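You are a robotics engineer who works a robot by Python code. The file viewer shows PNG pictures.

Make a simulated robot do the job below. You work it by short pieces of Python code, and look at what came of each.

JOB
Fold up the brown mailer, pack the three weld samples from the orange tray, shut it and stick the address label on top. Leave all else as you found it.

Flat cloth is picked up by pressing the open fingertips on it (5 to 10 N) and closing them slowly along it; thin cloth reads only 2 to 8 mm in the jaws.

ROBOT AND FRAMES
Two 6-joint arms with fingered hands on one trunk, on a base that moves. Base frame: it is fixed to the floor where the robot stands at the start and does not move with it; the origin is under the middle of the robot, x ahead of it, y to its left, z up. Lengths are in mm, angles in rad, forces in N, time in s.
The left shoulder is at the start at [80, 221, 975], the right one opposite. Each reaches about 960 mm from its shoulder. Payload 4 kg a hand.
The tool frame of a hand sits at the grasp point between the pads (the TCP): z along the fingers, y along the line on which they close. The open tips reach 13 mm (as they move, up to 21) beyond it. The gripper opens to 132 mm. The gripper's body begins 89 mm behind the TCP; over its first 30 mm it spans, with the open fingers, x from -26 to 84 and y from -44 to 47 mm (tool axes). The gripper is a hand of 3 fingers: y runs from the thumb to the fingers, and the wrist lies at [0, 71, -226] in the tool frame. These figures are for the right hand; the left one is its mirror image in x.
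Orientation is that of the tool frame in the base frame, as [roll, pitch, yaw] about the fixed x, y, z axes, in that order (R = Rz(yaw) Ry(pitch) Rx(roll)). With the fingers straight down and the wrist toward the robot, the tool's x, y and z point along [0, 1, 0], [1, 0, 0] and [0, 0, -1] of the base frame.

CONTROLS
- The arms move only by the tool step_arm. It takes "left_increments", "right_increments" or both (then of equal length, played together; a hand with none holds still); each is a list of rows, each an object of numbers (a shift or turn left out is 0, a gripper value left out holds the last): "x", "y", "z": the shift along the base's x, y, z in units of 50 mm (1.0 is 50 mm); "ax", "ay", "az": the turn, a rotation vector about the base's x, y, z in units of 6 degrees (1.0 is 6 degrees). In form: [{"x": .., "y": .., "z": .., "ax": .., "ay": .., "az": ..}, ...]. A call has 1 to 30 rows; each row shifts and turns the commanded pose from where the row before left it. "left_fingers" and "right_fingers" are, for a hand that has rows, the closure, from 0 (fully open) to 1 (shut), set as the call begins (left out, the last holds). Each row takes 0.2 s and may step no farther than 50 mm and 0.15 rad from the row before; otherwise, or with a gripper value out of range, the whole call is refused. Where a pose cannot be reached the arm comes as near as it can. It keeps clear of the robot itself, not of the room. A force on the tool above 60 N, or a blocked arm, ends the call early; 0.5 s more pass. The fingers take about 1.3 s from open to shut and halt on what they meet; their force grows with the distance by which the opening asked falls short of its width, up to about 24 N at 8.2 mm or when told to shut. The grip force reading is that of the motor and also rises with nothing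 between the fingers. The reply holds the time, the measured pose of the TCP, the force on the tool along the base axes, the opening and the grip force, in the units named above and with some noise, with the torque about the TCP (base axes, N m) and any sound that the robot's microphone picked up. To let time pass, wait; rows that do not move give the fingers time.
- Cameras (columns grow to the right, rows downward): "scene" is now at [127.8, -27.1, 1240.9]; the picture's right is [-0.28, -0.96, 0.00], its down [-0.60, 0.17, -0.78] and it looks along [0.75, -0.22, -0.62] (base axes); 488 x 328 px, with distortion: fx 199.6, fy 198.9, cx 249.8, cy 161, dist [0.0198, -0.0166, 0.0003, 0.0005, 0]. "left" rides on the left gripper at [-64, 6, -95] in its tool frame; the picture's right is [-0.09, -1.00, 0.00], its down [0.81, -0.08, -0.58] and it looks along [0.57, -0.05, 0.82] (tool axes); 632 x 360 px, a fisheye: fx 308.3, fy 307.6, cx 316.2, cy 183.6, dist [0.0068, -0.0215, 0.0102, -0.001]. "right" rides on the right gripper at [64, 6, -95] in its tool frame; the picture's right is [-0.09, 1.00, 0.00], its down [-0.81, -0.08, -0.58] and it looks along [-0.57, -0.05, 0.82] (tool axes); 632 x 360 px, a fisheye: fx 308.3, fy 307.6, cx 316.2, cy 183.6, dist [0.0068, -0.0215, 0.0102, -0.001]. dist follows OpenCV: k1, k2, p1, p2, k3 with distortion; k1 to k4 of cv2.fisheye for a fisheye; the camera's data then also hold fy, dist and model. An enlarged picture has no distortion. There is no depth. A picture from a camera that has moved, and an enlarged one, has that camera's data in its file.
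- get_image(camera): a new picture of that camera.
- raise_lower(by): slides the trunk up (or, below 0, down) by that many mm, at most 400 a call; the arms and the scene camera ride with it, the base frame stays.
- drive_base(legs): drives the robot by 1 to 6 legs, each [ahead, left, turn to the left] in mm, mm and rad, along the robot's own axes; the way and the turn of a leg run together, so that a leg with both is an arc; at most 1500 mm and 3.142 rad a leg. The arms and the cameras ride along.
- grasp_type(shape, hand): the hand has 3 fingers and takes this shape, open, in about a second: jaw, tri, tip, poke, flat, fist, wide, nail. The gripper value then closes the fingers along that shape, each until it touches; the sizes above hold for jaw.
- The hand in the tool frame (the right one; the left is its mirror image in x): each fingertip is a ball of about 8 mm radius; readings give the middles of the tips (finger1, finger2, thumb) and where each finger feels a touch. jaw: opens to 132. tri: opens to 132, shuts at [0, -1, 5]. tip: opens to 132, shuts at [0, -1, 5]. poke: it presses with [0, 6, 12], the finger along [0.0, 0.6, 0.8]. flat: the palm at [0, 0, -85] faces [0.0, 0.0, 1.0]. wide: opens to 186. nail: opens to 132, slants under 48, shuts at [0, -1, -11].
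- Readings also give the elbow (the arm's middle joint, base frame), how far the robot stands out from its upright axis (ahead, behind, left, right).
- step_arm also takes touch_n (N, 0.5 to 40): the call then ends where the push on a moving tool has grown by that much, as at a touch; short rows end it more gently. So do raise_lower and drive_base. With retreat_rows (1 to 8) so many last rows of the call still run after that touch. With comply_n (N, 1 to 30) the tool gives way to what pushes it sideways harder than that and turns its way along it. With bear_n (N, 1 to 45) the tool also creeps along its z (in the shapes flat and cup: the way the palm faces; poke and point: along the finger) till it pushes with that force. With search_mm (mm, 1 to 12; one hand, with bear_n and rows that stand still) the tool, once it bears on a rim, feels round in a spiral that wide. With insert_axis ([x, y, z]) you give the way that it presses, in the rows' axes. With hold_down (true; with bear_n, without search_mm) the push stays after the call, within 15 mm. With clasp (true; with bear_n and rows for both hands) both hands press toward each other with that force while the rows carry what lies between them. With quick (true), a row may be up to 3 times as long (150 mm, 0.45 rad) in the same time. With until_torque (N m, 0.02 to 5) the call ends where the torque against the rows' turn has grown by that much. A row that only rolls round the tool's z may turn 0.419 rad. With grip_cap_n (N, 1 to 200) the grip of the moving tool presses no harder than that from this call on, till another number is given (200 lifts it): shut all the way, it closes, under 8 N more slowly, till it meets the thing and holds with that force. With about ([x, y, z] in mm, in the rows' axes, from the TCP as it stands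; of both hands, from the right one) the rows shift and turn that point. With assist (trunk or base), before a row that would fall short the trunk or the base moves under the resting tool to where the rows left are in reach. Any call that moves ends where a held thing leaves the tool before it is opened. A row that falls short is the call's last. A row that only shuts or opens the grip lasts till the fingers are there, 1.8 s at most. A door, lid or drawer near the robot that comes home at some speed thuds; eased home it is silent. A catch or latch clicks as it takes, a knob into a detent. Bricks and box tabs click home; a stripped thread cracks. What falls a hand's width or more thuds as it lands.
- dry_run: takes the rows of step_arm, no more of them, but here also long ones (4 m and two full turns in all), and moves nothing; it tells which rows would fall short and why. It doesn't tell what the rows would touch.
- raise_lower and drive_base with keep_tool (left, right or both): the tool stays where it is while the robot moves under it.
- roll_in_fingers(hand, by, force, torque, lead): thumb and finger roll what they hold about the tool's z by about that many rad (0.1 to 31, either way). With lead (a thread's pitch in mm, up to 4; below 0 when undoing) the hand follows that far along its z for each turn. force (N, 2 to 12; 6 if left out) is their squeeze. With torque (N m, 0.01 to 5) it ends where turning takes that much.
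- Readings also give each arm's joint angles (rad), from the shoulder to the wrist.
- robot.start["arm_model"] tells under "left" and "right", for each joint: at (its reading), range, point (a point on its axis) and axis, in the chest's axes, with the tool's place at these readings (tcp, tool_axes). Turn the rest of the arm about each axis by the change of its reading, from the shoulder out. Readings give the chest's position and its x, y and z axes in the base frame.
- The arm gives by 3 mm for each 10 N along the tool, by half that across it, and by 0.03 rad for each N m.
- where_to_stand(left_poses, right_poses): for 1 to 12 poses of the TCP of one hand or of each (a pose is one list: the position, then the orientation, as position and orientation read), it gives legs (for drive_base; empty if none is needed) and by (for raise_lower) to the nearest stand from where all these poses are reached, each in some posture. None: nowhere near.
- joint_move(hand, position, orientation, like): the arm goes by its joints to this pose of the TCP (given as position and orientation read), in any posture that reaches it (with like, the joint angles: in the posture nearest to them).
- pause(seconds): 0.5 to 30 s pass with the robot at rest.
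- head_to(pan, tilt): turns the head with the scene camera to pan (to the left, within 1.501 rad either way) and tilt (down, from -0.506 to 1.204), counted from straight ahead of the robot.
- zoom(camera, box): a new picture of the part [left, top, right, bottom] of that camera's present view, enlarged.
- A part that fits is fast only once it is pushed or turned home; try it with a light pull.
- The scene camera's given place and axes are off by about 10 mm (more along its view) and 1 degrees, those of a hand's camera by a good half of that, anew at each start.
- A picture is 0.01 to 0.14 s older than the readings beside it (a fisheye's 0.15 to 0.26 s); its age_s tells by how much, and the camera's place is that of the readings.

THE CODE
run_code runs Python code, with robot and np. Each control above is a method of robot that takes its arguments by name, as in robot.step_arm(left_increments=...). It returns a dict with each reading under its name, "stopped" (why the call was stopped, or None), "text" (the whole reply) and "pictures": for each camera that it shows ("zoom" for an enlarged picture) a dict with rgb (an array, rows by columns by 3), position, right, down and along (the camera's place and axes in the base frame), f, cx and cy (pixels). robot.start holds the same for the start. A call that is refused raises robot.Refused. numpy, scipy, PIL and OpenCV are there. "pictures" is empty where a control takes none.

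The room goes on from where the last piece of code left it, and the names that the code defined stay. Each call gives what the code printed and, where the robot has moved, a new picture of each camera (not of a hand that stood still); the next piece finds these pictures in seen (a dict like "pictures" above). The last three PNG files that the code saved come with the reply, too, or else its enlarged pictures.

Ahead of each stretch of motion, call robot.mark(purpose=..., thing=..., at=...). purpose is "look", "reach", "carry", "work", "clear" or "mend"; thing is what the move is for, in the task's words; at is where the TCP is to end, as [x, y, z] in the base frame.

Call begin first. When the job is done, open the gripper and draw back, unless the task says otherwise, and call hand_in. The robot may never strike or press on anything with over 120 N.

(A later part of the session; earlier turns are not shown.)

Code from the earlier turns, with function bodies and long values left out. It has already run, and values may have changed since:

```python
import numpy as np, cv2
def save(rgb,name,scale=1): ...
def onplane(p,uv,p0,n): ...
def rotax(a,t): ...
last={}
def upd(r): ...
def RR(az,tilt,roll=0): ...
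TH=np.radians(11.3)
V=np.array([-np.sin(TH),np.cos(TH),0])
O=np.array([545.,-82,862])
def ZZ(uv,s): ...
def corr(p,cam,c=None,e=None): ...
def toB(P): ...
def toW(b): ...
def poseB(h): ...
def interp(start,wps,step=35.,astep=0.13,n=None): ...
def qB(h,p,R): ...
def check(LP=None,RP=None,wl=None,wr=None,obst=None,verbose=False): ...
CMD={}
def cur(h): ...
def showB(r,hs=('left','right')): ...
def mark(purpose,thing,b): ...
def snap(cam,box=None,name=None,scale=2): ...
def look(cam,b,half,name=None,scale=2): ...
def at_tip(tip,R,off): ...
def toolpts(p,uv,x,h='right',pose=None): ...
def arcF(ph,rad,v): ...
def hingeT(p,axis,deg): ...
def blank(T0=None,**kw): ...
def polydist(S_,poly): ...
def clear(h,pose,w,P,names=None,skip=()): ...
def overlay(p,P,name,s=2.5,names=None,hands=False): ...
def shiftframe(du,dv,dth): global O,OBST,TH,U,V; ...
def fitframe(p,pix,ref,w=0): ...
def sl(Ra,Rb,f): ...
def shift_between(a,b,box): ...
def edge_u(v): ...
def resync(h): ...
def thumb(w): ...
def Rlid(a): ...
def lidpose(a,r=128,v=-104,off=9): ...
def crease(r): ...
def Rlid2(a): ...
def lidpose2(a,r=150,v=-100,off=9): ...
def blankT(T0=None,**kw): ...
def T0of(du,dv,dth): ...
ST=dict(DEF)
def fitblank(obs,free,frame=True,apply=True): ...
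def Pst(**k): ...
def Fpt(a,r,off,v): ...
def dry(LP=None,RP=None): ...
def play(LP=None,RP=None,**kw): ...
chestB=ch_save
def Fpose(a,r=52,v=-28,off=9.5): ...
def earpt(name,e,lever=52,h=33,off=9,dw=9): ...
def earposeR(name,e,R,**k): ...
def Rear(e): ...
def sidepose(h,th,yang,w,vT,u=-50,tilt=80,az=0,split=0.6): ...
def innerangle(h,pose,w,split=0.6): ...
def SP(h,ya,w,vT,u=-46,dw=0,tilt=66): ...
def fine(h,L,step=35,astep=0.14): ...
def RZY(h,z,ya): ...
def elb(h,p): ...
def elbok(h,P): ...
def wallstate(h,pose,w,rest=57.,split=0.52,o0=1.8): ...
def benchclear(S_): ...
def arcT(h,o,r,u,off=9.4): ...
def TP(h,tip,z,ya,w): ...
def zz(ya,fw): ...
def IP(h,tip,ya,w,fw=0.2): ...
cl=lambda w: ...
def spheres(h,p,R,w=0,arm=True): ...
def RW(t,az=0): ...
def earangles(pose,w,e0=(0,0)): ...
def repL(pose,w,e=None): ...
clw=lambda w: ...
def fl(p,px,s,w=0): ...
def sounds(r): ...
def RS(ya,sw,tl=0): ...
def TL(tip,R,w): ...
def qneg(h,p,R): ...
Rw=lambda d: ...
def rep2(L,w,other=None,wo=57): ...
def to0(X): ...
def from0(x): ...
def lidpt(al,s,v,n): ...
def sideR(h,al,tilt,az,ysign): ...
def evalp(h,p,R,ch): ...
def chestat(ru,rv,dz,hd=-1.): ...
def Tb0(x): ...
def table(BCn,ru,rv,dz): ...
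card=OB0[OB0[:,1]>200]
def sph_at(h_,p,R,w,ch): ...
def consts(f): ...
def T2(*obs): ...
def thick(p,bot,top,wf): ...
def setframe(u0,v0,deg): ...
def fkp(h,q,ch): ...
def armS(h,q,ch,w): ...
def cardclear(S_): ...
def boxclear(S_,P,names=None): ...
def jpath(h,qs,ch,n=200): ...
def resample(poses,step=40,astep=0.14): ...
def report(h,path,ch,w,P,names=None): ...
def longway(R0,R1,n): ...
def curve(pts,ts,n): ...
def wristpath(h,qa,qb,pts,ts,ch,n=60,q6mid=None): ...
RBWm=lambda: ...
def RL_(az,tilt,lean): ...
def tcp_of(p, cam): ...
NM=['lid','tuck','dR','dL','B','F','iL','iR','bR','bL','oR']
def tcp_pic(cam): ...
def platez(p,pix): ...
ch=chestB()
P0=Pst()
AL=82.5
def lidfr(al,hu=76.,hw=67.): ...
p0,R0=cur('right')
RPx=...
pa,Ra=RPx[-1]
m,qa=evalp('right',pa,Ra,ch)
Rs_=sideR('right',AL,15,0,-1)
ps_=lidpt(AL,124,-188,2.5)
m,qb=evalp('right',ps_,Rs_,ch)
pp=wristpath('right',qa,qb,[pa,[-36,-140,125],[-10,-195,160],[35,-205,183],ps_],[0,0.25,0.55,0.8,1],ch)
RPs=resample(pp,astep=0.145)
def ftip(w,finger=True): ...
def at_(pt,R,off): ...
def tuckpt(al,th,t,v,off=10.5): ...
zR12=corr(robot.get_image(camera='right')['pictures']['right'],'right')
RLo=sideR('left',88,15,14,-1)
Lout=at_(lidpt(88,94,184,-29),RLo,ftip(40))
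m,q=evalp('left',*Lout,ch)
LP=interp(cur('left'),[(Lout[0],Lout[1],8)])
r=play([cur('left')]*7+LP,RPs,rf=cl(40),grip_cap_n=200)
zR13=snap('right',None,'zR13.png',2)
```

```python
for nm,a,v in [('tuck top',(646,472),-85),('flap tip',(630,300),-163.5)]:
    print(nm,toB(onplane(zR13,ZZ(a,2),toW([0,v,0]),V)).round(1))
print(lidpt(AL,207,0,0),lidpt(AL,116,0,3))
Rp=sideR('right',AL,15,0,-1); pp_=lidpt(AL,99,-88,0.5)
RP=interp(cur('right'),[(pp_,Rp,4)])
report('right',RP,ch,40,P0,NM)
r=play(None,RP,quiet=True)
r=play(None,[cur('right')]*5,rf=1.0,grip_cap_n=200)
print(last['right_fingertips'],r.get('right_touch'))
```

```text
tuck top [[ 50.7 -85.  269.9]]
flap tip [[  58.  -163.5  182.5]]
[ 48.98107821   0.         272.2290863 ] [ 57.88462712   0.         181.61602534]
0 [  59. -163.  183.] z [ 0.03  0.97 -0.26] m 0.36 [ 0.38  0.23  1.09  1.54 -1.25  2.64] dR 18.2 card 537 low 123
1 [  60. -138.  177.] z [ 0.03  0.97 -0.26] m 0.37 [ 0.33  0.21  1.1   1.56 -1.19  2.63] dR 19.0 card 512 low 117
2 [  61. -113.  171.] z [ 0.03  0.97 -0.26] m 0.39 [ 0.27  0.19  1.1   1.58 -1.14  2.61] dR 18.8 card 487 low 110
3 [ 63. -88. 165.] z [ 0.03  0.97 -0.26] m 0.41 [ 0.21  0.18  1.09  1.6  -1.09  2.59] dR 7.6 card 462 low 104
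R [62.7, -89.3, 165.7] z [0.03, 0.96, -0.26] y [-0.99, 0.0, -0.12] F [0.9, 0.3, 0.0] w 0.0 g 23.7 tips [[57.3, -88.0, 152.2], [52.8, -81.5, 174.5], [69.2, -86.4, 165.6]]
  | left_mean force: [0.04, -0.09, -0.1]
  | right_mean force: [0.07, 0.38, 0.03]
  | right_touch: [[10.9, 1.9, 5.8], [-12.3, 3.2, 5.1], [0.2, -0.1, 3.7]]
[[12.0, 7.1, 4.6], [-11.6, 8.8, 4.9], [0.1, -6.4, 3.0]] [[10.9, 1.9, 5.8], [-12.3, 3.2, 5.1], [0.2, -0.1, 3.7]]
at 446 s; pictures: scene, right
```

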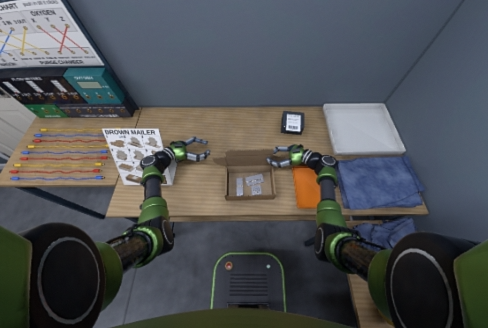

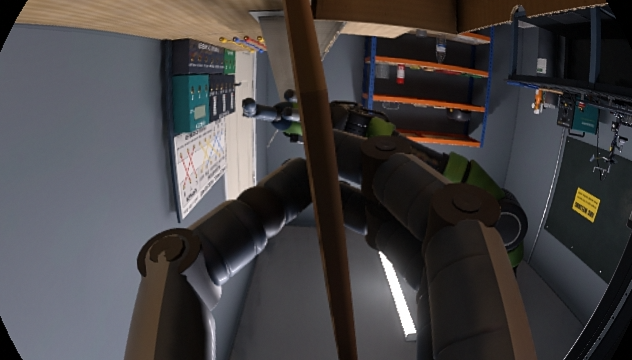

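```python
def rotlid(pose,a0,a1):
    H=lidfr(0)[0]; M=rotax([0,1,0],np.radians(a1-a0)); return (H+M@(pose[0]-H),M@pose[1])
print(rotlid((lidpt(82.5,100,0,0),np.eye(3)),82.5,88)[0],lidpt(88,100,0,0))
def Plid(al,**k): return Pst(lid=180-ST['B']-al,**k)
print(Plid(88)['lid'].round(1))
def flap_pose(h,al,phi,d,s,R,w,finger=True,gap=1.3):
    sg=1 if h=='left' else -1; nm='dL' if h=='left' else 'dR'; poly=Plid(al,**{nm:phi})[nm]; a=np.radians(phi)
    for off in np.arange(45,5,-0.25):
        pt=lidpt(al,s,sg*(104+d*np.cos(a)+off*np.sin(a)),d*np.sin(a)-off*np.cos(a)); ps=at_(pt,R,ftip(w,finger))
        if np.min(polydist(spheres(h,ps[0],ps[1],w,False),poly))<gap: break
    return ps,off
ch=chestB(); LA=[]
for phi,d,az,dip in [(-3,55,14,15),(8,55,14,15),(20,54,13,14),(32,53,11,13),(45,50,8,12),(58,46,6,10),(70,43,4,9),(82,40,2,8),(95,38,0,7),(108,38,0,6),(120,40,0,6)]:
    R=sideR('left',88,dip,az,-1); ps,off=flap_pose('left',88,phi,d,85,R,40); LA.append(ps)
    m,q=evalp('left',*ps,ch); S_=armS('left',q,ch,40)
    print(phi,round(off,1),ps[0].round(1),'m%.2f q4 %.2f card %.0f'%(m,q[3],cardclear(S_)),boxclear(S_,Plid(88,dL=phi),['dL','lid','bL']))
```

```text
[ 72.51005033   0.         166.9390827 ] [ 72.51005033   0.         166.9390827 ]
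[[  76.  -104.    67.1]
 [  70.9 -104.   212.1]
 [  70.9  104.   212.1]
 [  76.   104.    67.1]]
-3 17.5 [119.6 169.5 154.9] m0.31 q4 1.09 card 47 {'dL': 1.2, 'lid': 47.9, 'bL': 83.2}
8 13.8 [105.2 171.9 154.4] m0.29 q4 1.14 card 55 {'dL': 0.9, 'lid': 46.2, 'bL': 81.5}
20 11.2 [ 91.6 169.7 153.8] m0.30 q4 1.16 card 61 {'dL': 1.2, 'lid': 44.4, 'bL': 79.6}
32 9.8 [ 80.  164.3 153.3] m0.31 q4 1.16 card 67 {'dL': 1.1, 'lid': 43.0, 'bL': 76.8}
45 9.2 [ 71.5 154.7 152.9] m0.32 q4 1.13 card 69 {'dL': 0.9, 'lid': 40.1, 'bL': 72.6}
58 9.2 [ 66.5 144.1 152.6] m0.35 q4 1.09 card 71 {'dL': 0.8, 'lid': 36.6, 'bL': 68.6}
70 9.2 [ 63.7 134.3 152.4] m0.36 q4 1.06 card 66 {'dL': 0.6, 'lid': 26.0, 'bL': 66.0}
82 9.2 [ 62.8 124.7 152.3] m0.38 q4 1.02 card 61 {'dL': 0.6, 'lid': 17.1, 'bL': 63.9}
95 9.2 [ 62.7 114.9 152.2] m0.39 q4 0.97 card 55 {'dL': 0.7, 'lid': 10.9, 'bL': 62.9}
108 9.0 [ 62.4 105.8 152.1] m0.41 q4 0.96 card 57 {'dL': 0.7, 'lid': 9.2, 'bL': 62.9}
120 28.8 [ 52.3 113.9 151.7] m0.39 q4 0.99 card 62 {'dL': 1.0, 'lid': 1.4, 'bL': 62.4}
at 446 s; pictures: none, as the robot has not moved
```

```python
def flap_fixed(h,al,phi,d,s,R,w,finger=True,off=9.2):
    sg=1 if h=='left' else -1; a=np.radians(phi)
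    return at_(lidpt(al,s,sg*(104+d*np.cos(a)+off*np.sin(a)),d*np.sin(a)-off*np.cos(a)),R,ftip(w,finger))
LA[-1]=flap_fixed('left',88,120,40,85,sideR('left',88,6,0,-1),40)
Rh=cur('right'); RP=[rotlid(Rh,82.5,a) for a in (84.5,86.5,88)]
resync('left')
LP=interp(cur('left'),[(LA[0][0]+[4,4,2],LA[0][1],2),(LA[0][0],LA[0][1],1)])+LA[1:]
mark('work','left dust flap',LA[-1][0])
r=play(LP,RP)
print(r.get('left_touch'),r.get('right_touch'),last['right_ft_torque'])
zB6=snap('scene',[195,130,305,205],'zB6.png',2.5)
```

```text
resync left [ 1.8  3.8 -2. ]
L [62.2, 94.8, 153.9] z [-0.0, -0.99, -0.11] y [-1.0, 0.01, -0.03] F [2.4, 2.1, -1.4] w 39.5 g 0.0 tips [[35.3, 92.2, 140.7], [34.1, 87.1, 164.2], [91.4, 91.0, 154.8]]
R [72.5, -88.3, 166.6] z [0.0, 0.97, -0.26] y [-1.0, -0.01, -0.03] F [-1.5, -1.5, 0.5] w 0.0 g 24.5 tips [[67.1, -86.5, 153.5], [63.0, -81.9, 176.3], [79.9, -84.7, 165.8]]
  | left_touch: [[-11.6, 50.2, -7.8], [11.2, 51.4, -8.5], -]
  | right_touch: [[10.8, 1.0, 5.4], [-12.5, 4.2, 5.4], [1.0, -2.4, 2.9]]
[[-11.6, 50.2, -7.8], [11.2, 51.4, -8.5], None] [[10.8, 1.0, 5.4], [-12.5, 4.2, 5.4], [1.0, -2.4, 2.9]] [0.0, -0.02, 0.17]
at 449 s; pictures: scene, right, left, zB6.png
```

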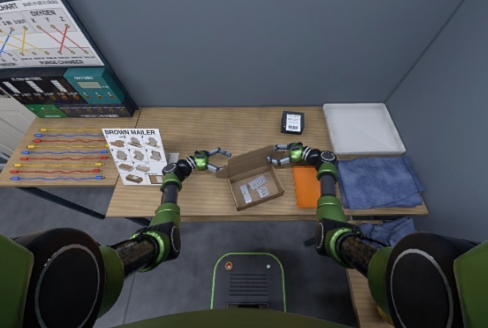

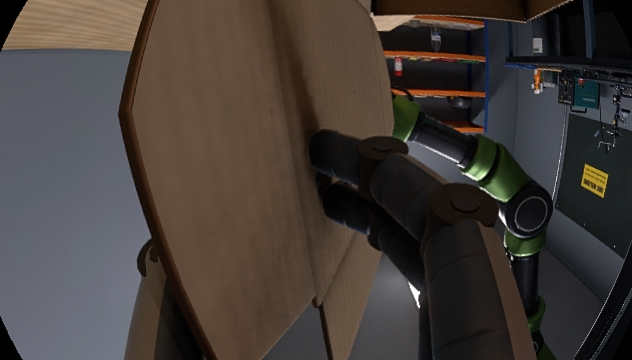

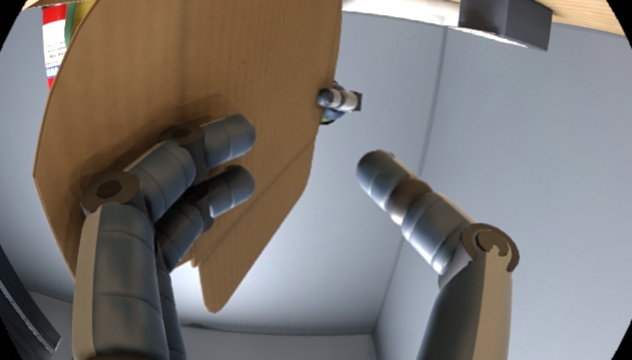

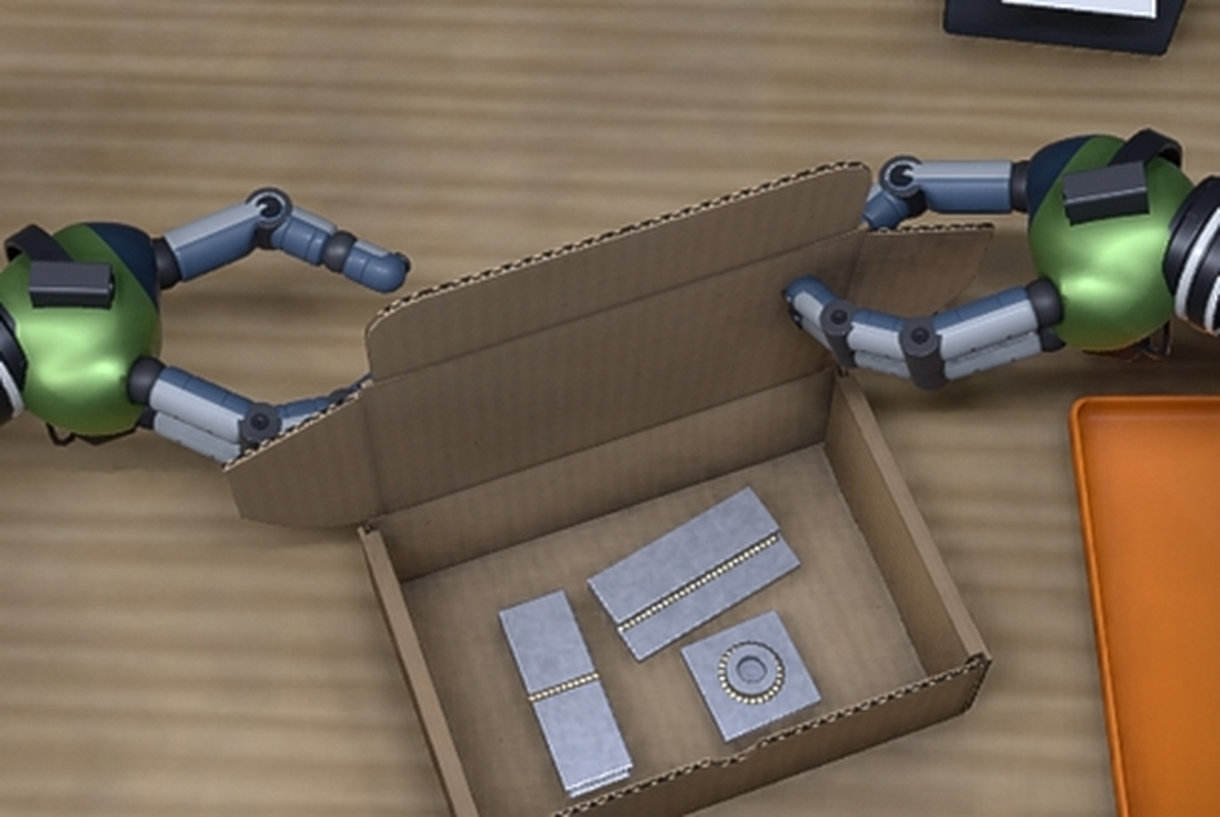

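```python
zB7=snap('scene',[200,135,300,215],'zB7.png',2.5)
zB8=snap('scene',[220,168,245,188],'zB8.png',2.5)
zL3=snap('left',[20,0,260,150],'zL3.png',2)
print(r['text'])
```

```text
clock: 449.4
left_position: [544.5, -79.7, 1007.1]
left_orientation: [-2.892, -1.453, -1.588]
left_contact_force: [1.8, 2.6, -1.4]
left_ft_torque: [0.0, -0.01, -0.09]
left_gripper_width: 39.5
left_grasp_force: 0.0
left_shape: jaw
left_fingertips: [[-12.0, 27.3, 4.2], [11.9, 27.7, 6.6], [0.4, -29.2, 3.6]]
left_touch: [[-11.6, 50.2, -7.8], [11.2, 51.4, -8.5], -]
left_joint angles: [0.237, 0.169, 0.0, 0.993, 1.721, -1.086, 2.616]
left_elbow: [150.9, -5.7, 1202.4]
right_position: [597.6, -255.3, 1019.8]
right_orientation: [-3.02, 1.304, -1.21]
right_contact_force: [-1.1, -1.8, 0.5]
right_ft_torque: [0.0, -0.02, 0.17]
right_gripper_width: 0.0
right_grasp_force: 24.5
right_shape: jaw
right_fingertips: [[12.0, 5.8, 5.2], [-11.3, 9.2, 3.7], [0.1, -7.4, 3.8]]
right_touch: [[10.8, 1.0, 5.4], [-12.5, 4.2, 5.4], [1.0, -2.4, 2.9]]
right_joint angles: [0.209, 0.206, 0.0, 1.094, 1.508, -1.082, 2.731]
right_elbow: [260.6, -480.2, 1209.6]
left joints allow a turn about the tool's z of: [0.698, -0.175]
right joints allow a turn about the tool's z of: [0.175, -1.047]
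trunk travel left (down, up): [-818.0, 22.0]
robot x, y, heading: [21.7, -278.7, 0.191]
stands out: [624.0, 290.0, 378.0, 366.0]
chest position: [26.0, -276.5, 1564.4]
chest axes: [[0.9813, 0.1926, -0.0025], [-0.1926, 0.9813, -0.0002], [0.0024, 0.0006, 1.0]]
head pan, tilt: [-0.002, 1.049]
stops so far: 1
at 449 s; pictures: zB7.png, zB8.png, zL3.png
```

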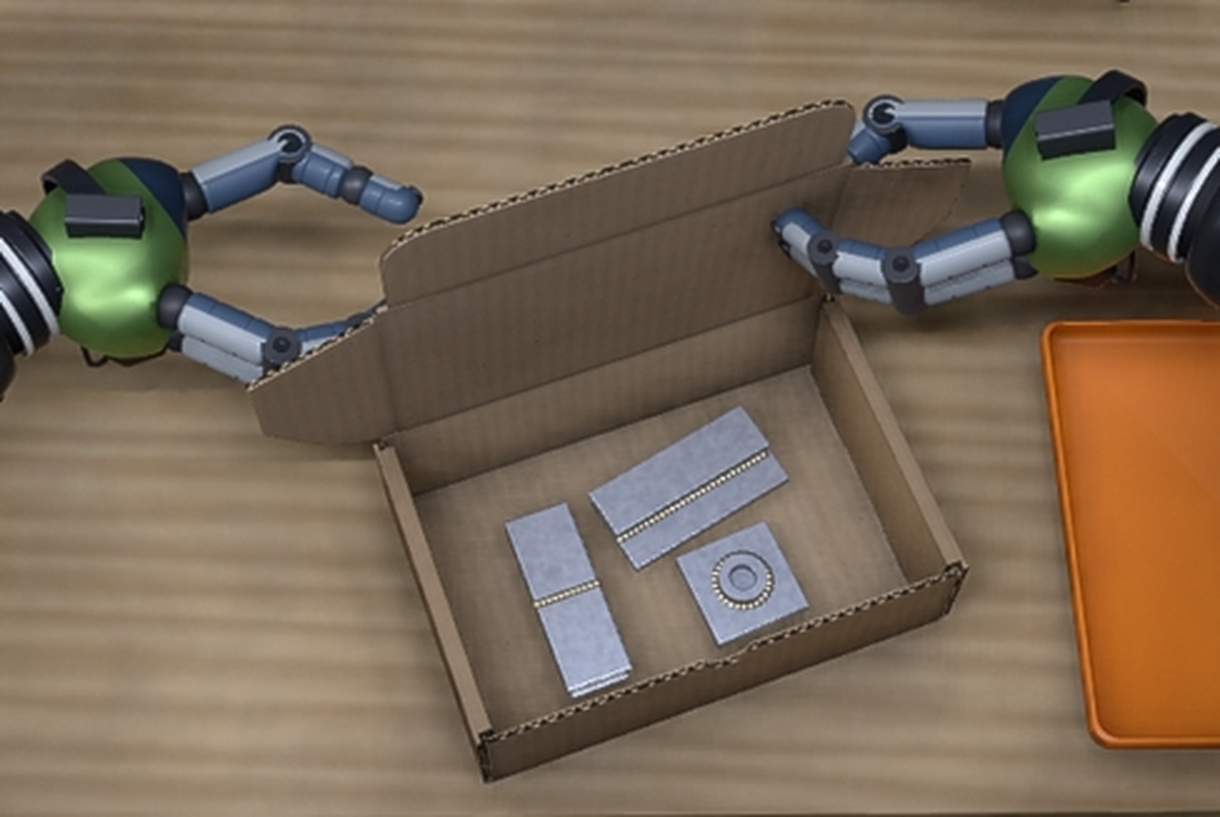

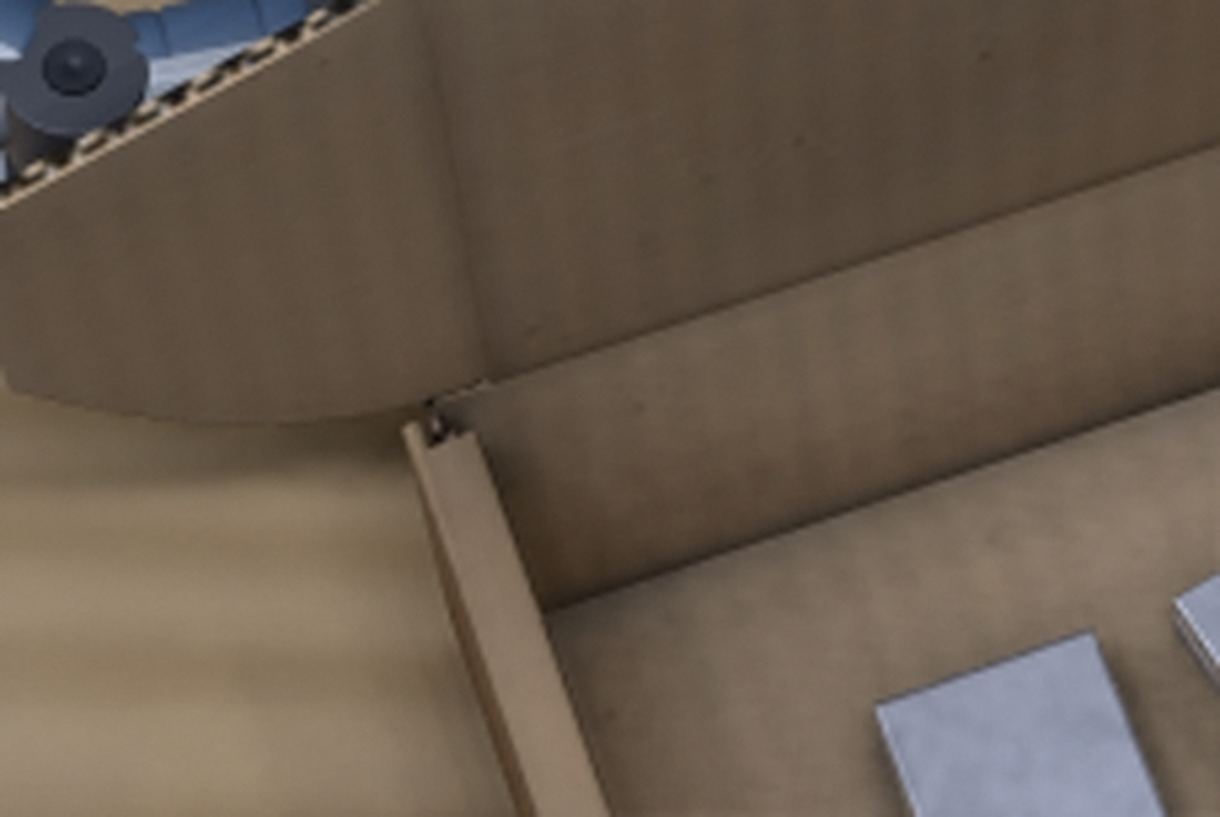

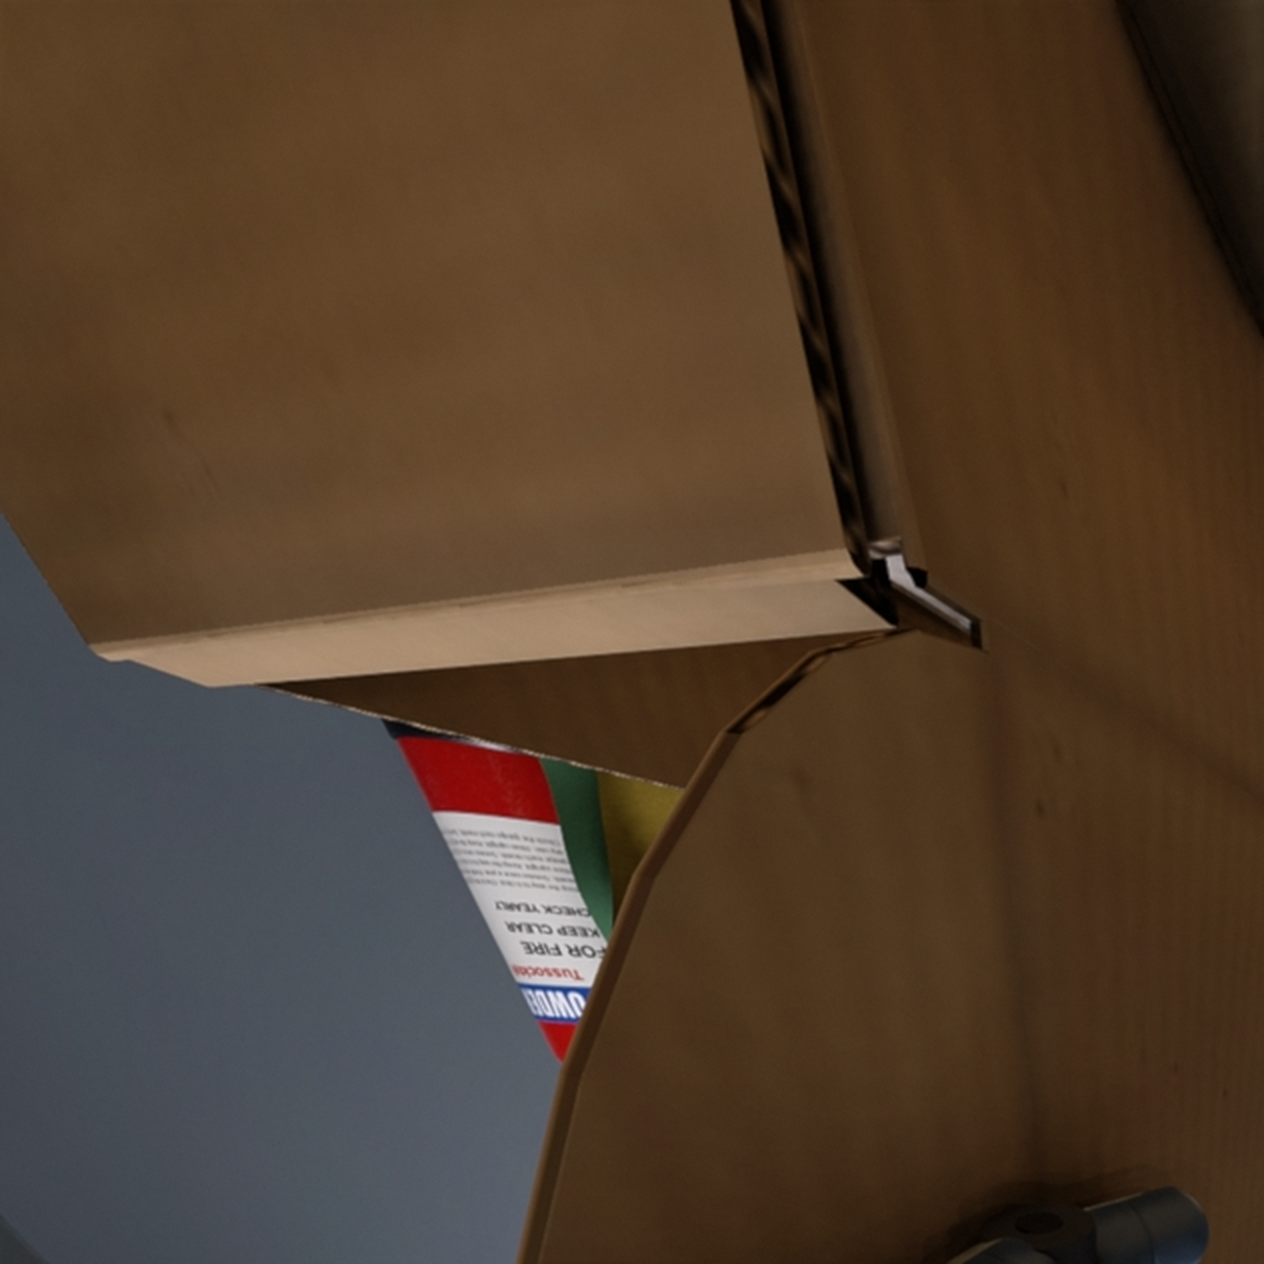

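```python
obs=[(zB7,2.5,[('lid',(288,104),(385,305)),('lid',(288,-104),(852,165)),('dL',(259,163.5),(248,388)),('dL',(205,163.5),(262,433)),('dR',(259,-163.5),(968,161)),('dR',(205,-163.5),(962,192)),('F',(-142,-112),(957,570)),('base',(-75,-115),(946,614)),('F',(-142,112),(487,738)),('base',(-75,115),(488,780)),('B',(143,112),(384,442)),('base',(73.5,-107),(811,365)),('base',(73.5,107),(414,495))])]
OLDF=(O.copy(),TH)
fitblank(obs,['lid','dL','dR'],apply=True)
cardB=Tb0(card); ch=chestB(); print(ST)
for h in ('left','right'):
    p,R=poseB(h); print(h,p.round(1),R[:,2].round(2),R[:,1].round(2),(RBWm().T@np.array(last[h+'_contact_force'])).round(1),[ (p+R@np.array(t)).round(1) for t in r[h+'_touch'] if t])
print(Pst()['dL'].round(1))
```

```text
frame [-22.2 -26.7  18. ] {'lid': 6.6, 'dL': 2.6, 'dR': 1.4} resid mm [2.7, 1.7, 0.9, 1.7, 2.6, 10.6, 0.5, 2.9, 0.7, 0.7, 2.5, 1.9, 1.9]
{'F': 89.7973412518258, 'B': 88.5, 'lid': 6.627362790663413, 'tuck': 0, 'dL': 2.5829584499216773, 'dR': 1.3801880262212343, 'eFL': 90, 'eFR': 90, 'eBL': 90, 'eBR': 90, 'oL': 90, 'oR': 90, 'bL': 75, 'bR': 75, 'iL': 105, 'iR': 105}
left [117.7  89.6 153.9] [-0.31 -0.94 -0.11] [-0.95  0.31 -0.03] [ 2.9  1.3 -1.4] [array([ 73.3, 113.9, 141.8]), array([ 70.9, 112.7, 164.5])]
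right [ 71.1 -87.8 166.6] [ 0.3   0.92 -0.26] [-0.95  0.3  -0.03] [-1.9 -1.   0.5] [array([ 71.2, -85.4, 154.8]), array([ 69.3, -78.4, 177.1]), array([ 74.2, -86.2, 165. ])]
[[ 75.8 104.   69.1]
 [ 75.1 116.   71. ]
 [ 73.7 129.9  79.9]
 [ 71.1 146.9  99.8]
 [ 67.8 163.4 128.6]
 [ 62.9 163.4 182.4]
 [ 63.7 104.  203.6]]
at 449 s; pictures: none, as the robot has not moved
```

```python
b=toB(OLDF[0]); shiftframe(b[0],b[1],np.degrees(OLDF[1]-TH)); cardB=Tb0(card); ch=chestB()
print(to0(O),np.degrees(TH),cur('right')[0],cur('left')[0])
Cr=np.array([72,-84,0.]); AL=86.5
def yawed(ps,psi): return (Cr+Rw(psi)@(ps[0]-Cr),Rw(psi)@ps[1])
def yawP(P,psi): return {n:(P[n]-Cr)@Rw(psi).T+Cr for n in P}
def pinch_pose(h,al,phi,d,s,az,dip):
    sg=1 if h=='left' else -1; a=np.radians(phi)
    return at_(lidpt(al,s,sg*(104+d*np.cos(a)),d*np.sin(a)),sideR(h,al,dip,az,-1),np.array([0,0,4.5]))
def chk(h,path,Ps,w,names):
    for i,((p,R),P) in enumerate(zip(path,Ps)):
        m,q=evalp(h,p,R,ch)
        if q is None: print(i,p.round(0),'NO IK'); continue
        S_=armS(h,q,ch,w); print(i,p.round(0),'m %.2f'%m,np.round(q,2)[[0,1,3,4,5,6]],'card %.0f'%cardclear(S_),boxclear(S_,P,names))
Py=yawP(Plid(AL,dL=3),18)
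pL,RL=cur('left')
Lpin=yawed(pinch_pose('left',AL,3,40,88,3,18),18)
w1=yawed(at_(lidpt(AL,87,135,-29),sideR('left',AL,8,-15,-1),ftip(40)),18)
w2=yawed(at_(lidpt(AL,89,180,-20),sideR('left',AL,12,-10,-1),ftip(40)),18)
w3=yawed(at_(lidpt(AL,92,186,8),sideR('left',AL,15,-3,-1),ftip(40)),18)
w4=yawed(at_(lidpt(AL,93,174,30),sideR('left',AL,18,3,-1),ftip(40)),18)
LP=interp((pL,RL),[(*w1,2),(*w2,2),(*w3,1),(*w4,1),(*Lpin,2)])
chk('left',LP,[Py]*len(LP),40,['dL','lid','bL'])
tw=[(6,12,18),(11,21,18),(18,29,18),(27,37,18),(37,44,17),(48,51,14.5),(59,57,11),(70,63,7),(80,68,3.5),(90,72,1),(99,76,0)]
LT=[yawed(pinch_pose('left',AL,f,40,88,az,18),ps) for f,az,ps in tw]
chk('left',LT,[yawP(Plid(AL,dL=f),ps) for f,az,ps in tw],0,['lid','bL','F'])
print(dry(LP+LT,None))
```

```text
[-6.00000000e+01 -9.10000000e+01 -2.30555081e-02] 13.6 [ 72.04525441 -88.         165.92224213] [ 62.08095165  96.94004319 152.08870828]
0 [ 60. 118. 155.] m 0.38 [ 0.29  0.15  1.03  1.7  -1.1   2.62] card 63 {'dL': 14.4, 'lid': 18.8, 'bL': 70.2}
1 [ 59. 139. 158.] m 0.37 [ 0.34  0.13  1.08  1.66 -1.11  2.63] card 68 {'dL': 19.5, 'lid': 33.7, 'bL': 78.4}
2 [ 47. 160. 159.] m 0.33 [ 0.4   0.07  1.18  1.61 -1.11  2.67] card 79 {'dL': 17.5, 'lid': 49.1, 'bL': 86.0}
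3 [ 35. 182. 160.] m 0.30 [ 0.46  0.02  1.26  1.57 -1.11  2.7 ] card 80 {'dL': 19.6, 'lid': 68.1, 'bL': 98.3}
4 [ 20. 182. 161.] m 0.28 [ 0.47 -0.06  1.37  1.55 -1.06  2.72] card 97 {'dL': 11.3, 'lid': 68.3, 'bL': 99.1}
5 [  5. 182. 161.] m 0.26 [ 0.48 -0.14  1.47  1.53 -1.    2.74] card 116 {'dL': 11.7, 'lid': 71.0, 'bL': 101.6}
6 [-13. 166. 161.] m 0.24 [ 0.42 -0.27  1.62  1.51 -0.83  2.76] card 151 {'dL': 18.5, 'lid': 64.2, 'bL': 94.2}
7 [ -8. 151. 159.] m 0.25 [ 0.36 -0.27  1.61  1.53 -0.77  2.75] card 156 {'dL': 18.2, 'lid': 50.1, 'bL': 83.0}
8 [ -3. 136. 156.] m 0.26 [ 0.3  -0.27  1.6   1.55 -0.71  2.75] card 162 {'dL': 19.2, 'lid': 37.1, 'bL': 73.5}
0 [ -6. 135. 156.] m 0.32 [ 0.22 -0.35  1.65  1.67 -0.49  2.68] card 179 {'lid': 28.2, 'bL': 75.4, 'F': 141.4}
1 [-10. 133. 156.] m 0.61 [ 0.1  -0.42  1.69  2.04 -0.24  2.39] card 200 {'lid': 28.4, 'bL': 74.9, 'F': 131.5}
2 [-14. 130. 155.] m 0.27 [-0.07 -0.46  1.71 -2.59 -0.16  0.82] card 218 {'lid': 28.6, 'bL': 74.2, 'F': 121.8}
3 [-19. 125. 155.] m 0.67 [-0.27 -0.48  1.72 -1.87 -0.44  0.19] card 233 {'lid': 28.8, 'bL': 72.8, 'F': 111.9}
4 [-20. 121. 155.] m 0.68 [-0.43 -0.47  1.71 -1.7  -0.69  0.1 ] card 240 {'lid': 28.8, 'bL': 71.2, 'F': 103.1}
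5 [-16. 118. 154.] m 0.71 [-0.52 -0.44  1.69 -1.62 -0.84  0.07] card 243 {'lid': 28.6, 'bL': 69.4, 'F': 86.4}
6 [ -7. 116. 154.] m 0.75 [-0.55 -0.41  1.66 -1.59 -0.91  0.06] card 243 {'lid': 28.6, 'bL': 67.1, 'F': 69.9}
7 [  5. 113. 154.] m 0.78 [-0.56 -0.37  1.64 -1.56 -0.95  0.05] card 242 {'lid': 28.5, 'bL': 52.1, 'F': 54.3}
8 [ 15. 109. 154.] m 0.82 [-0.57 -0.33  1.61 -1.55 -0.98  0.05] card 242 {'lid': 28.6, 'bL': 40.9, 'F': 42.4}
9 [ 23. 105. 154.] m 0.85 [-0.59 -0.3   1.59 -1.53 -1.02  0.04] card 245 {'lid': 28.6, 'bL': 33.4, 'F': 34.0}
10 [ 27.  99. 154.] m 0.88 [-0.63 -0.27  1.56 -1.5  -1.12  0.04] card 251 {'lid': 27.9, 'bL': 29.1, 'F': 29.1}
DRY: left hand would fall short: row 12, 13, 14, 15, 16, 17, 18, 19, 20 (row 12: the arm can't take that pose from this posture; short by 4.0 mm and 0.105 rad; another posture of the arm reaches the last pose; with assist the robot looks for a place from which the rows are in reach)
False
at 449 s; pictures: scene
```

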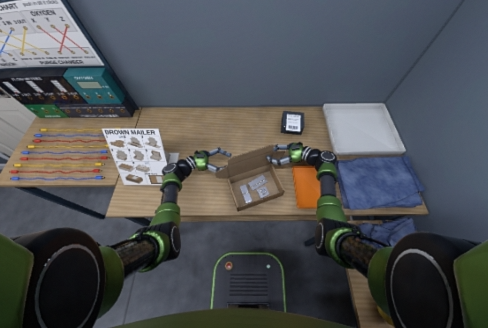

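```python
for dip in (0,8,16,24):
    o=[]
    for az in (20,28,34,40):
        for f in (15,60):
            m,q=evalp('left',*pinch_pose('left',AL,f,40,88,az,dip),ch); o.append('%d/%d:'%(az,f)+str(np.round(q[4:],2)))
    print(dip,' '.join(o))
```

```text
0 20/15:[ 2.04 -0.94  2.45] 20/60:[ 2.07 -0.91  2.44] 28/15:[ 2.2  -0.8   2.35] 28/60:[ 2.25 -0.77  2.31] 34/15:[ 2.38 -0.7   2.22] 34/60:[ 2.45 -0.67  2.15] 40/15:[ 2.62 -0.61  2.02] 40/60:[ 2.73 -0.6   1.92]
8 20/15:[ 1.85 -0.83  2.57] 20/60:[ 1.87 -0.8   2.55] 28/15:[ 1.98 -0.67  2.48] 28/60:[ 2.04 -0.63  2.44] 34/15:[ 2.15 -0.55  2.36] 34/60:[ 2.24 -0.51  2.28] 40/15:[ 2.42 -0.43  2.13] 40/60:[ 2.58 -0.41  1.98]
16 20/15:[ 1.62 -0.75  2.71] 20/60:[ 1.64 -0.71  2.7 ] 28/15:[ 1.71 -0.57  2.68] 28/60:[ 1.75 -0.52  2.64] 34/15:[ 1.82 -0.42  2.61] 34/60:[ 1.91 -0.37  2.53] 40/15:[ 2.05 -0.27  2.42] 40/60:[ 2.27 -0.23  2.21]
24 20/15:[ 1.36 -0.69  2.89] 20/60:[ 1.37 -0.64  2.89] 28/15:[ 1.36 -0.5   2.95] 28/60:[ 1.37 -0.45  2.94] 34/15:[ 1.33 -0.35  3.01] 34/60:[ 1.35 -0.29  3.01] 40/15:[ 1.22 -0.19 -3.12] 40/60:[ 1.18 -0.12 -3.06]
at 449 s; pictures: none, as the robot has not moved
```

```python
Lpin=yawed(pinch_pose('left',AL,3,40,88,3,15),18)
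w4=yawed(at_(lidpt(AL,93,174,30),sideR('left',AL,15,3,-1),ftip(40)),18)
LP=interp((pL,RL),[(*w1,1),(*w2,2),(*w3,1),(*w4,1),(*Lpin,2)])
tw=[(4,9,15.5),(6,16,12),(9,22,8.5),(13,28,5),(19,33,2),(27,36,0),(37,37,0),(47,37,0),(56,37,0),(64,37,0)]
LT=[yawed(pinch_pose('left',AL,f,40,88,az,15),ps) for f,az,ps in tw]
print(dry(LP+LT,None))
mark('mend','left dust flap',Lpin[0])
r=play(LP,None)
zB9=snap('scene',[200,135,300,215],'zB9.png',2.5)
```

```text
True
L [-4.5, 131.5, 156.7] z [0.35, -0.9, -0.26] y [-0.93, -0.35, -0.05] F [0.2, -0.7, 0.1] w 40.5 g 0.0 tips [[-28.6, 120.0, 142.5], [-28.9, 113.9, 165.1], [24.0, 138.5, 157.7]]
  | right_touch: [[11.4, 1.6, 5.8], [-11.8, 4.4, 4.4], [0.9, -2.3, 2.4]]
at 452 s; pictures: scene, left, zB9.png
```

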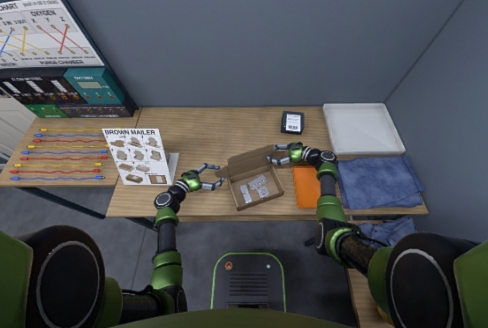

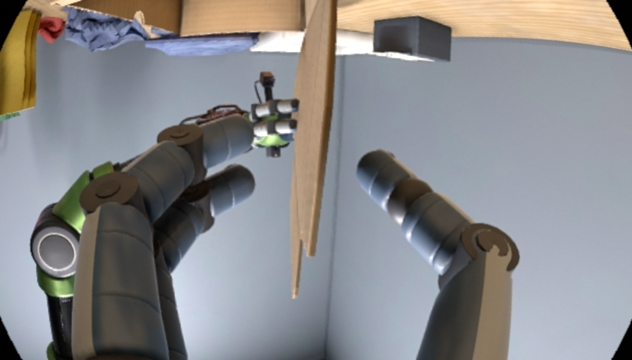

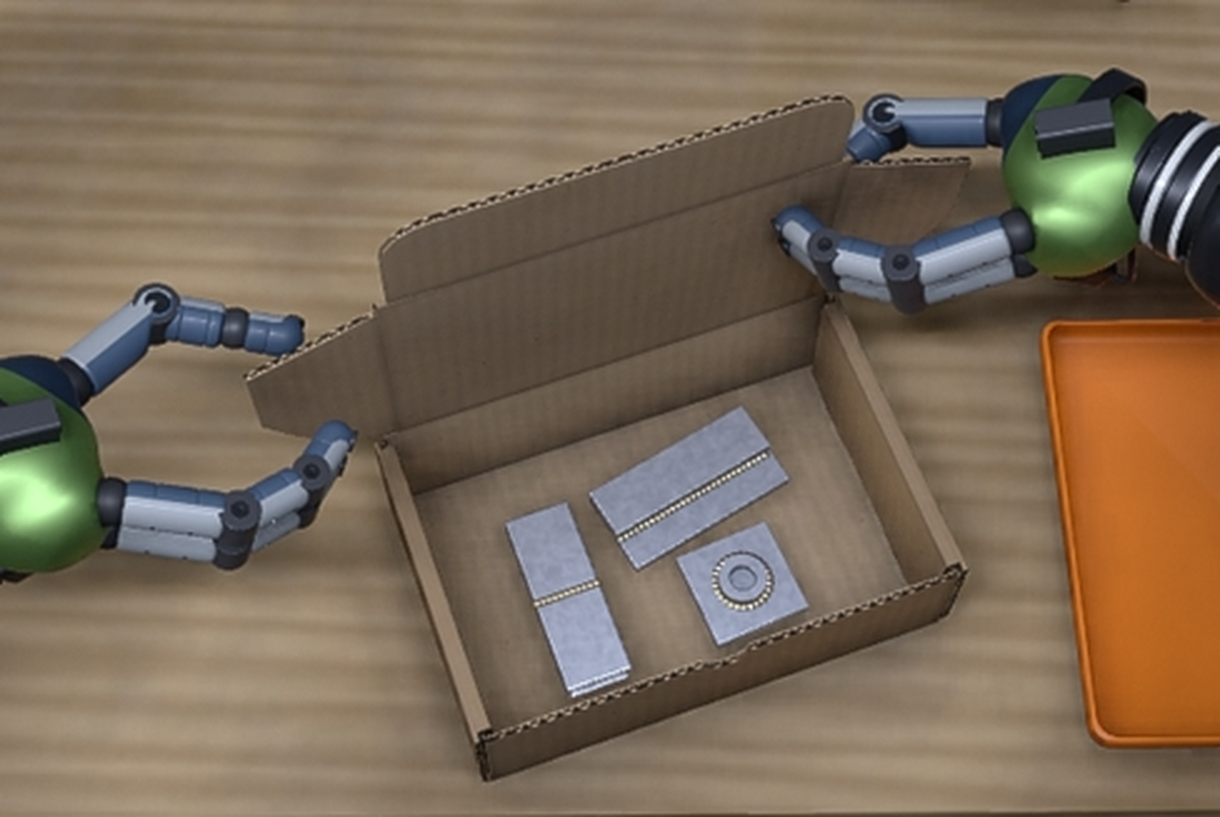

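```python
r=play([cur('left')]*4,None,lf=1.0,grip_cap_n=200)
print(r.get('left_touch'))
pm=(poseB('left')[0]+np.array([-4.5,131.5,156.7]))/2; CMD['left']=(pm,CMD['left'][1])
dd=40-np.linalg.norm((pm-Lpin[0])[:2]); print(pm,dd)
LT=[yawed(pinch_pose('left',AL,f,dd,88,az,15),ps) for f,az,ps in tw]
mark('work','left dust flap',LT[-1][0])
r=play(LT[:6],None)
print(r.get('left_touch'),last['left_ft_torque'],last['right_ft_torque'],last['left_joint angles'],RBWm().T@np.array(last['right_contact_force']))
zB9=snap('scene',[200,135,300,215],'zB9.png',2.5)
```

```text
L [-4.2, 131.5, 156.5] z [0.35, -0.9, -0.26] y [-0.94, -0.35, -0.06] F [0.9, -1.0, -0.7] w 2.3 g 24.1 tips [[-6.7, 130.5, 144.2], [-5.0, 122.6, 166.8], [6.5, 133.1, 156.3]]
  | left_mean force: [0.27, -0.04, -0.01]
  | left_touch: [[-11.3, -2.6, 3.3], [11.4, -1.9, 4.8], [0.0, -4.5, 3.2]]
  | right_mean force: [0.04, -0.51, 0.18]
  | right_touch: [[11.0, 0.8, 5.7], [-12.7, 3.6, 6.1], [0.9, -1.9, 2.5]]
[[-11.3, -2.6, 3.3], [11.4, -1.9, 4.8], [0.0, -4.5, 3.2]]
[ -4.36805568 131.48423276 156.61152775] 35.610896970165975
L [50.8, 140.4, 156.2] z [0.57, -0.79, -0.23] y [-0.81, -0.58, -0.05] F [-2.9, -1.4, 1.9] w 1.6 g 23.9 tips [[49.5, 139.2, 143.7], [52.3, 130.9, 166.7], [63.6, 144.1, 155.9]]
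  | left_touch: [[-12.1, -3.0, 4.7], [11.9, 0.0, 7.7], [0.6, -6.7, 2.5]]
  | right_touch: [[11.3, 2.3, 5.8], [-12.5, 1.0, 3.6], [-0.2, -1.4, 4.8]]
[[-12.1, -3.0, 4.7], [11.9, 0.0, 7.7], [0.6, -6.7, 2.5]] [0.01, -0.15, -0.22] [-0.05, 0.05, -0.02] [0.175, -0.23, 0.0, 1.513, 1.908, -0.384, 2.539] [2.05207529 1.25259211 0.4       ]
at 456 s; pictures: scene, left, zB9.png
```

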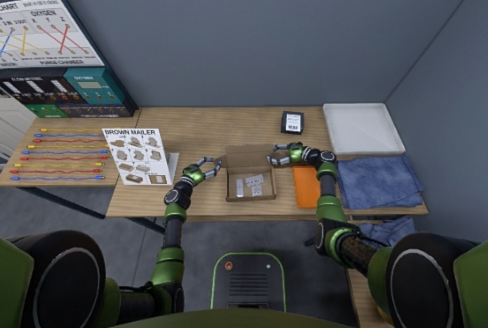

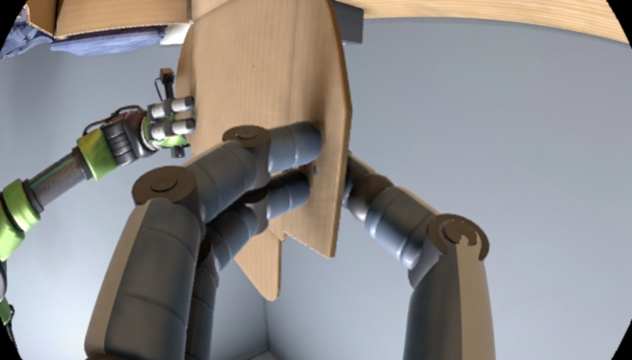

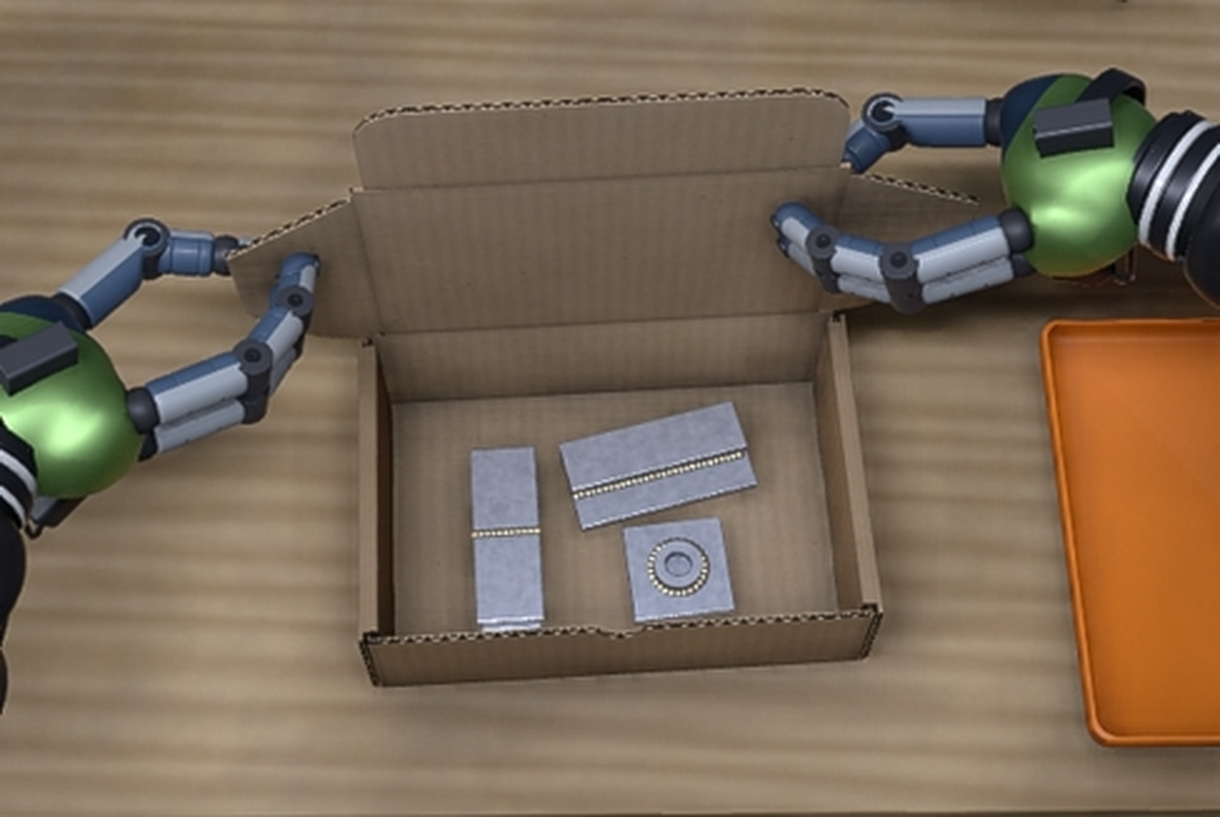

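```python
r=play(LT[6:],None)
print(r.get('left_touch'),RBWm().T@np.array(last['left_ft_torque']),RBWm().T@np.array(last['right_ft_torque']),last['left_joint angles'],RBWm().T@np.array(last['right_contact_force']))
zB9=snap('scene',[200,135,300,215],'zB9.png',2.5)
```

```text
L [37.2, 127.8, 154.9] z [0.6, -0.77, -0.23] y [-0.79, -0.6, -0.05] F [-1.3, 7.1, 1.9] w 2.5 g 24.1 tips [[35.4, 125.1, 141.7], [39.3, 119.7, 165.4], [47.1, 132.7, 154.4]]
  | left_touch: [[-11.9, -1.1, 1.9], [11.1, -2.1, 4.2], [-0.3, -5.3, 3.2]]
  | right_touch: [[10.9, 1.8, 5.1], [-11.8, 3.2, 4.5], [-0.1, -0.7, 3.6]]
[[-11.9, -1.1, 1.9], [11.1, -2.1, 4.2], [-0.3, -5.3, 3.2]] [ 0.03182418 -0.03856451  0.06      ] [-0.04891198  0.05298697  0.        ] [0.108, -0.283, 0.0, 1.553, 2.066, -0.304, 2.398] [ 0.93281091 -4.64971653 -0.5       ]
at 457 s; pictures: scene, left, zB9.png
```

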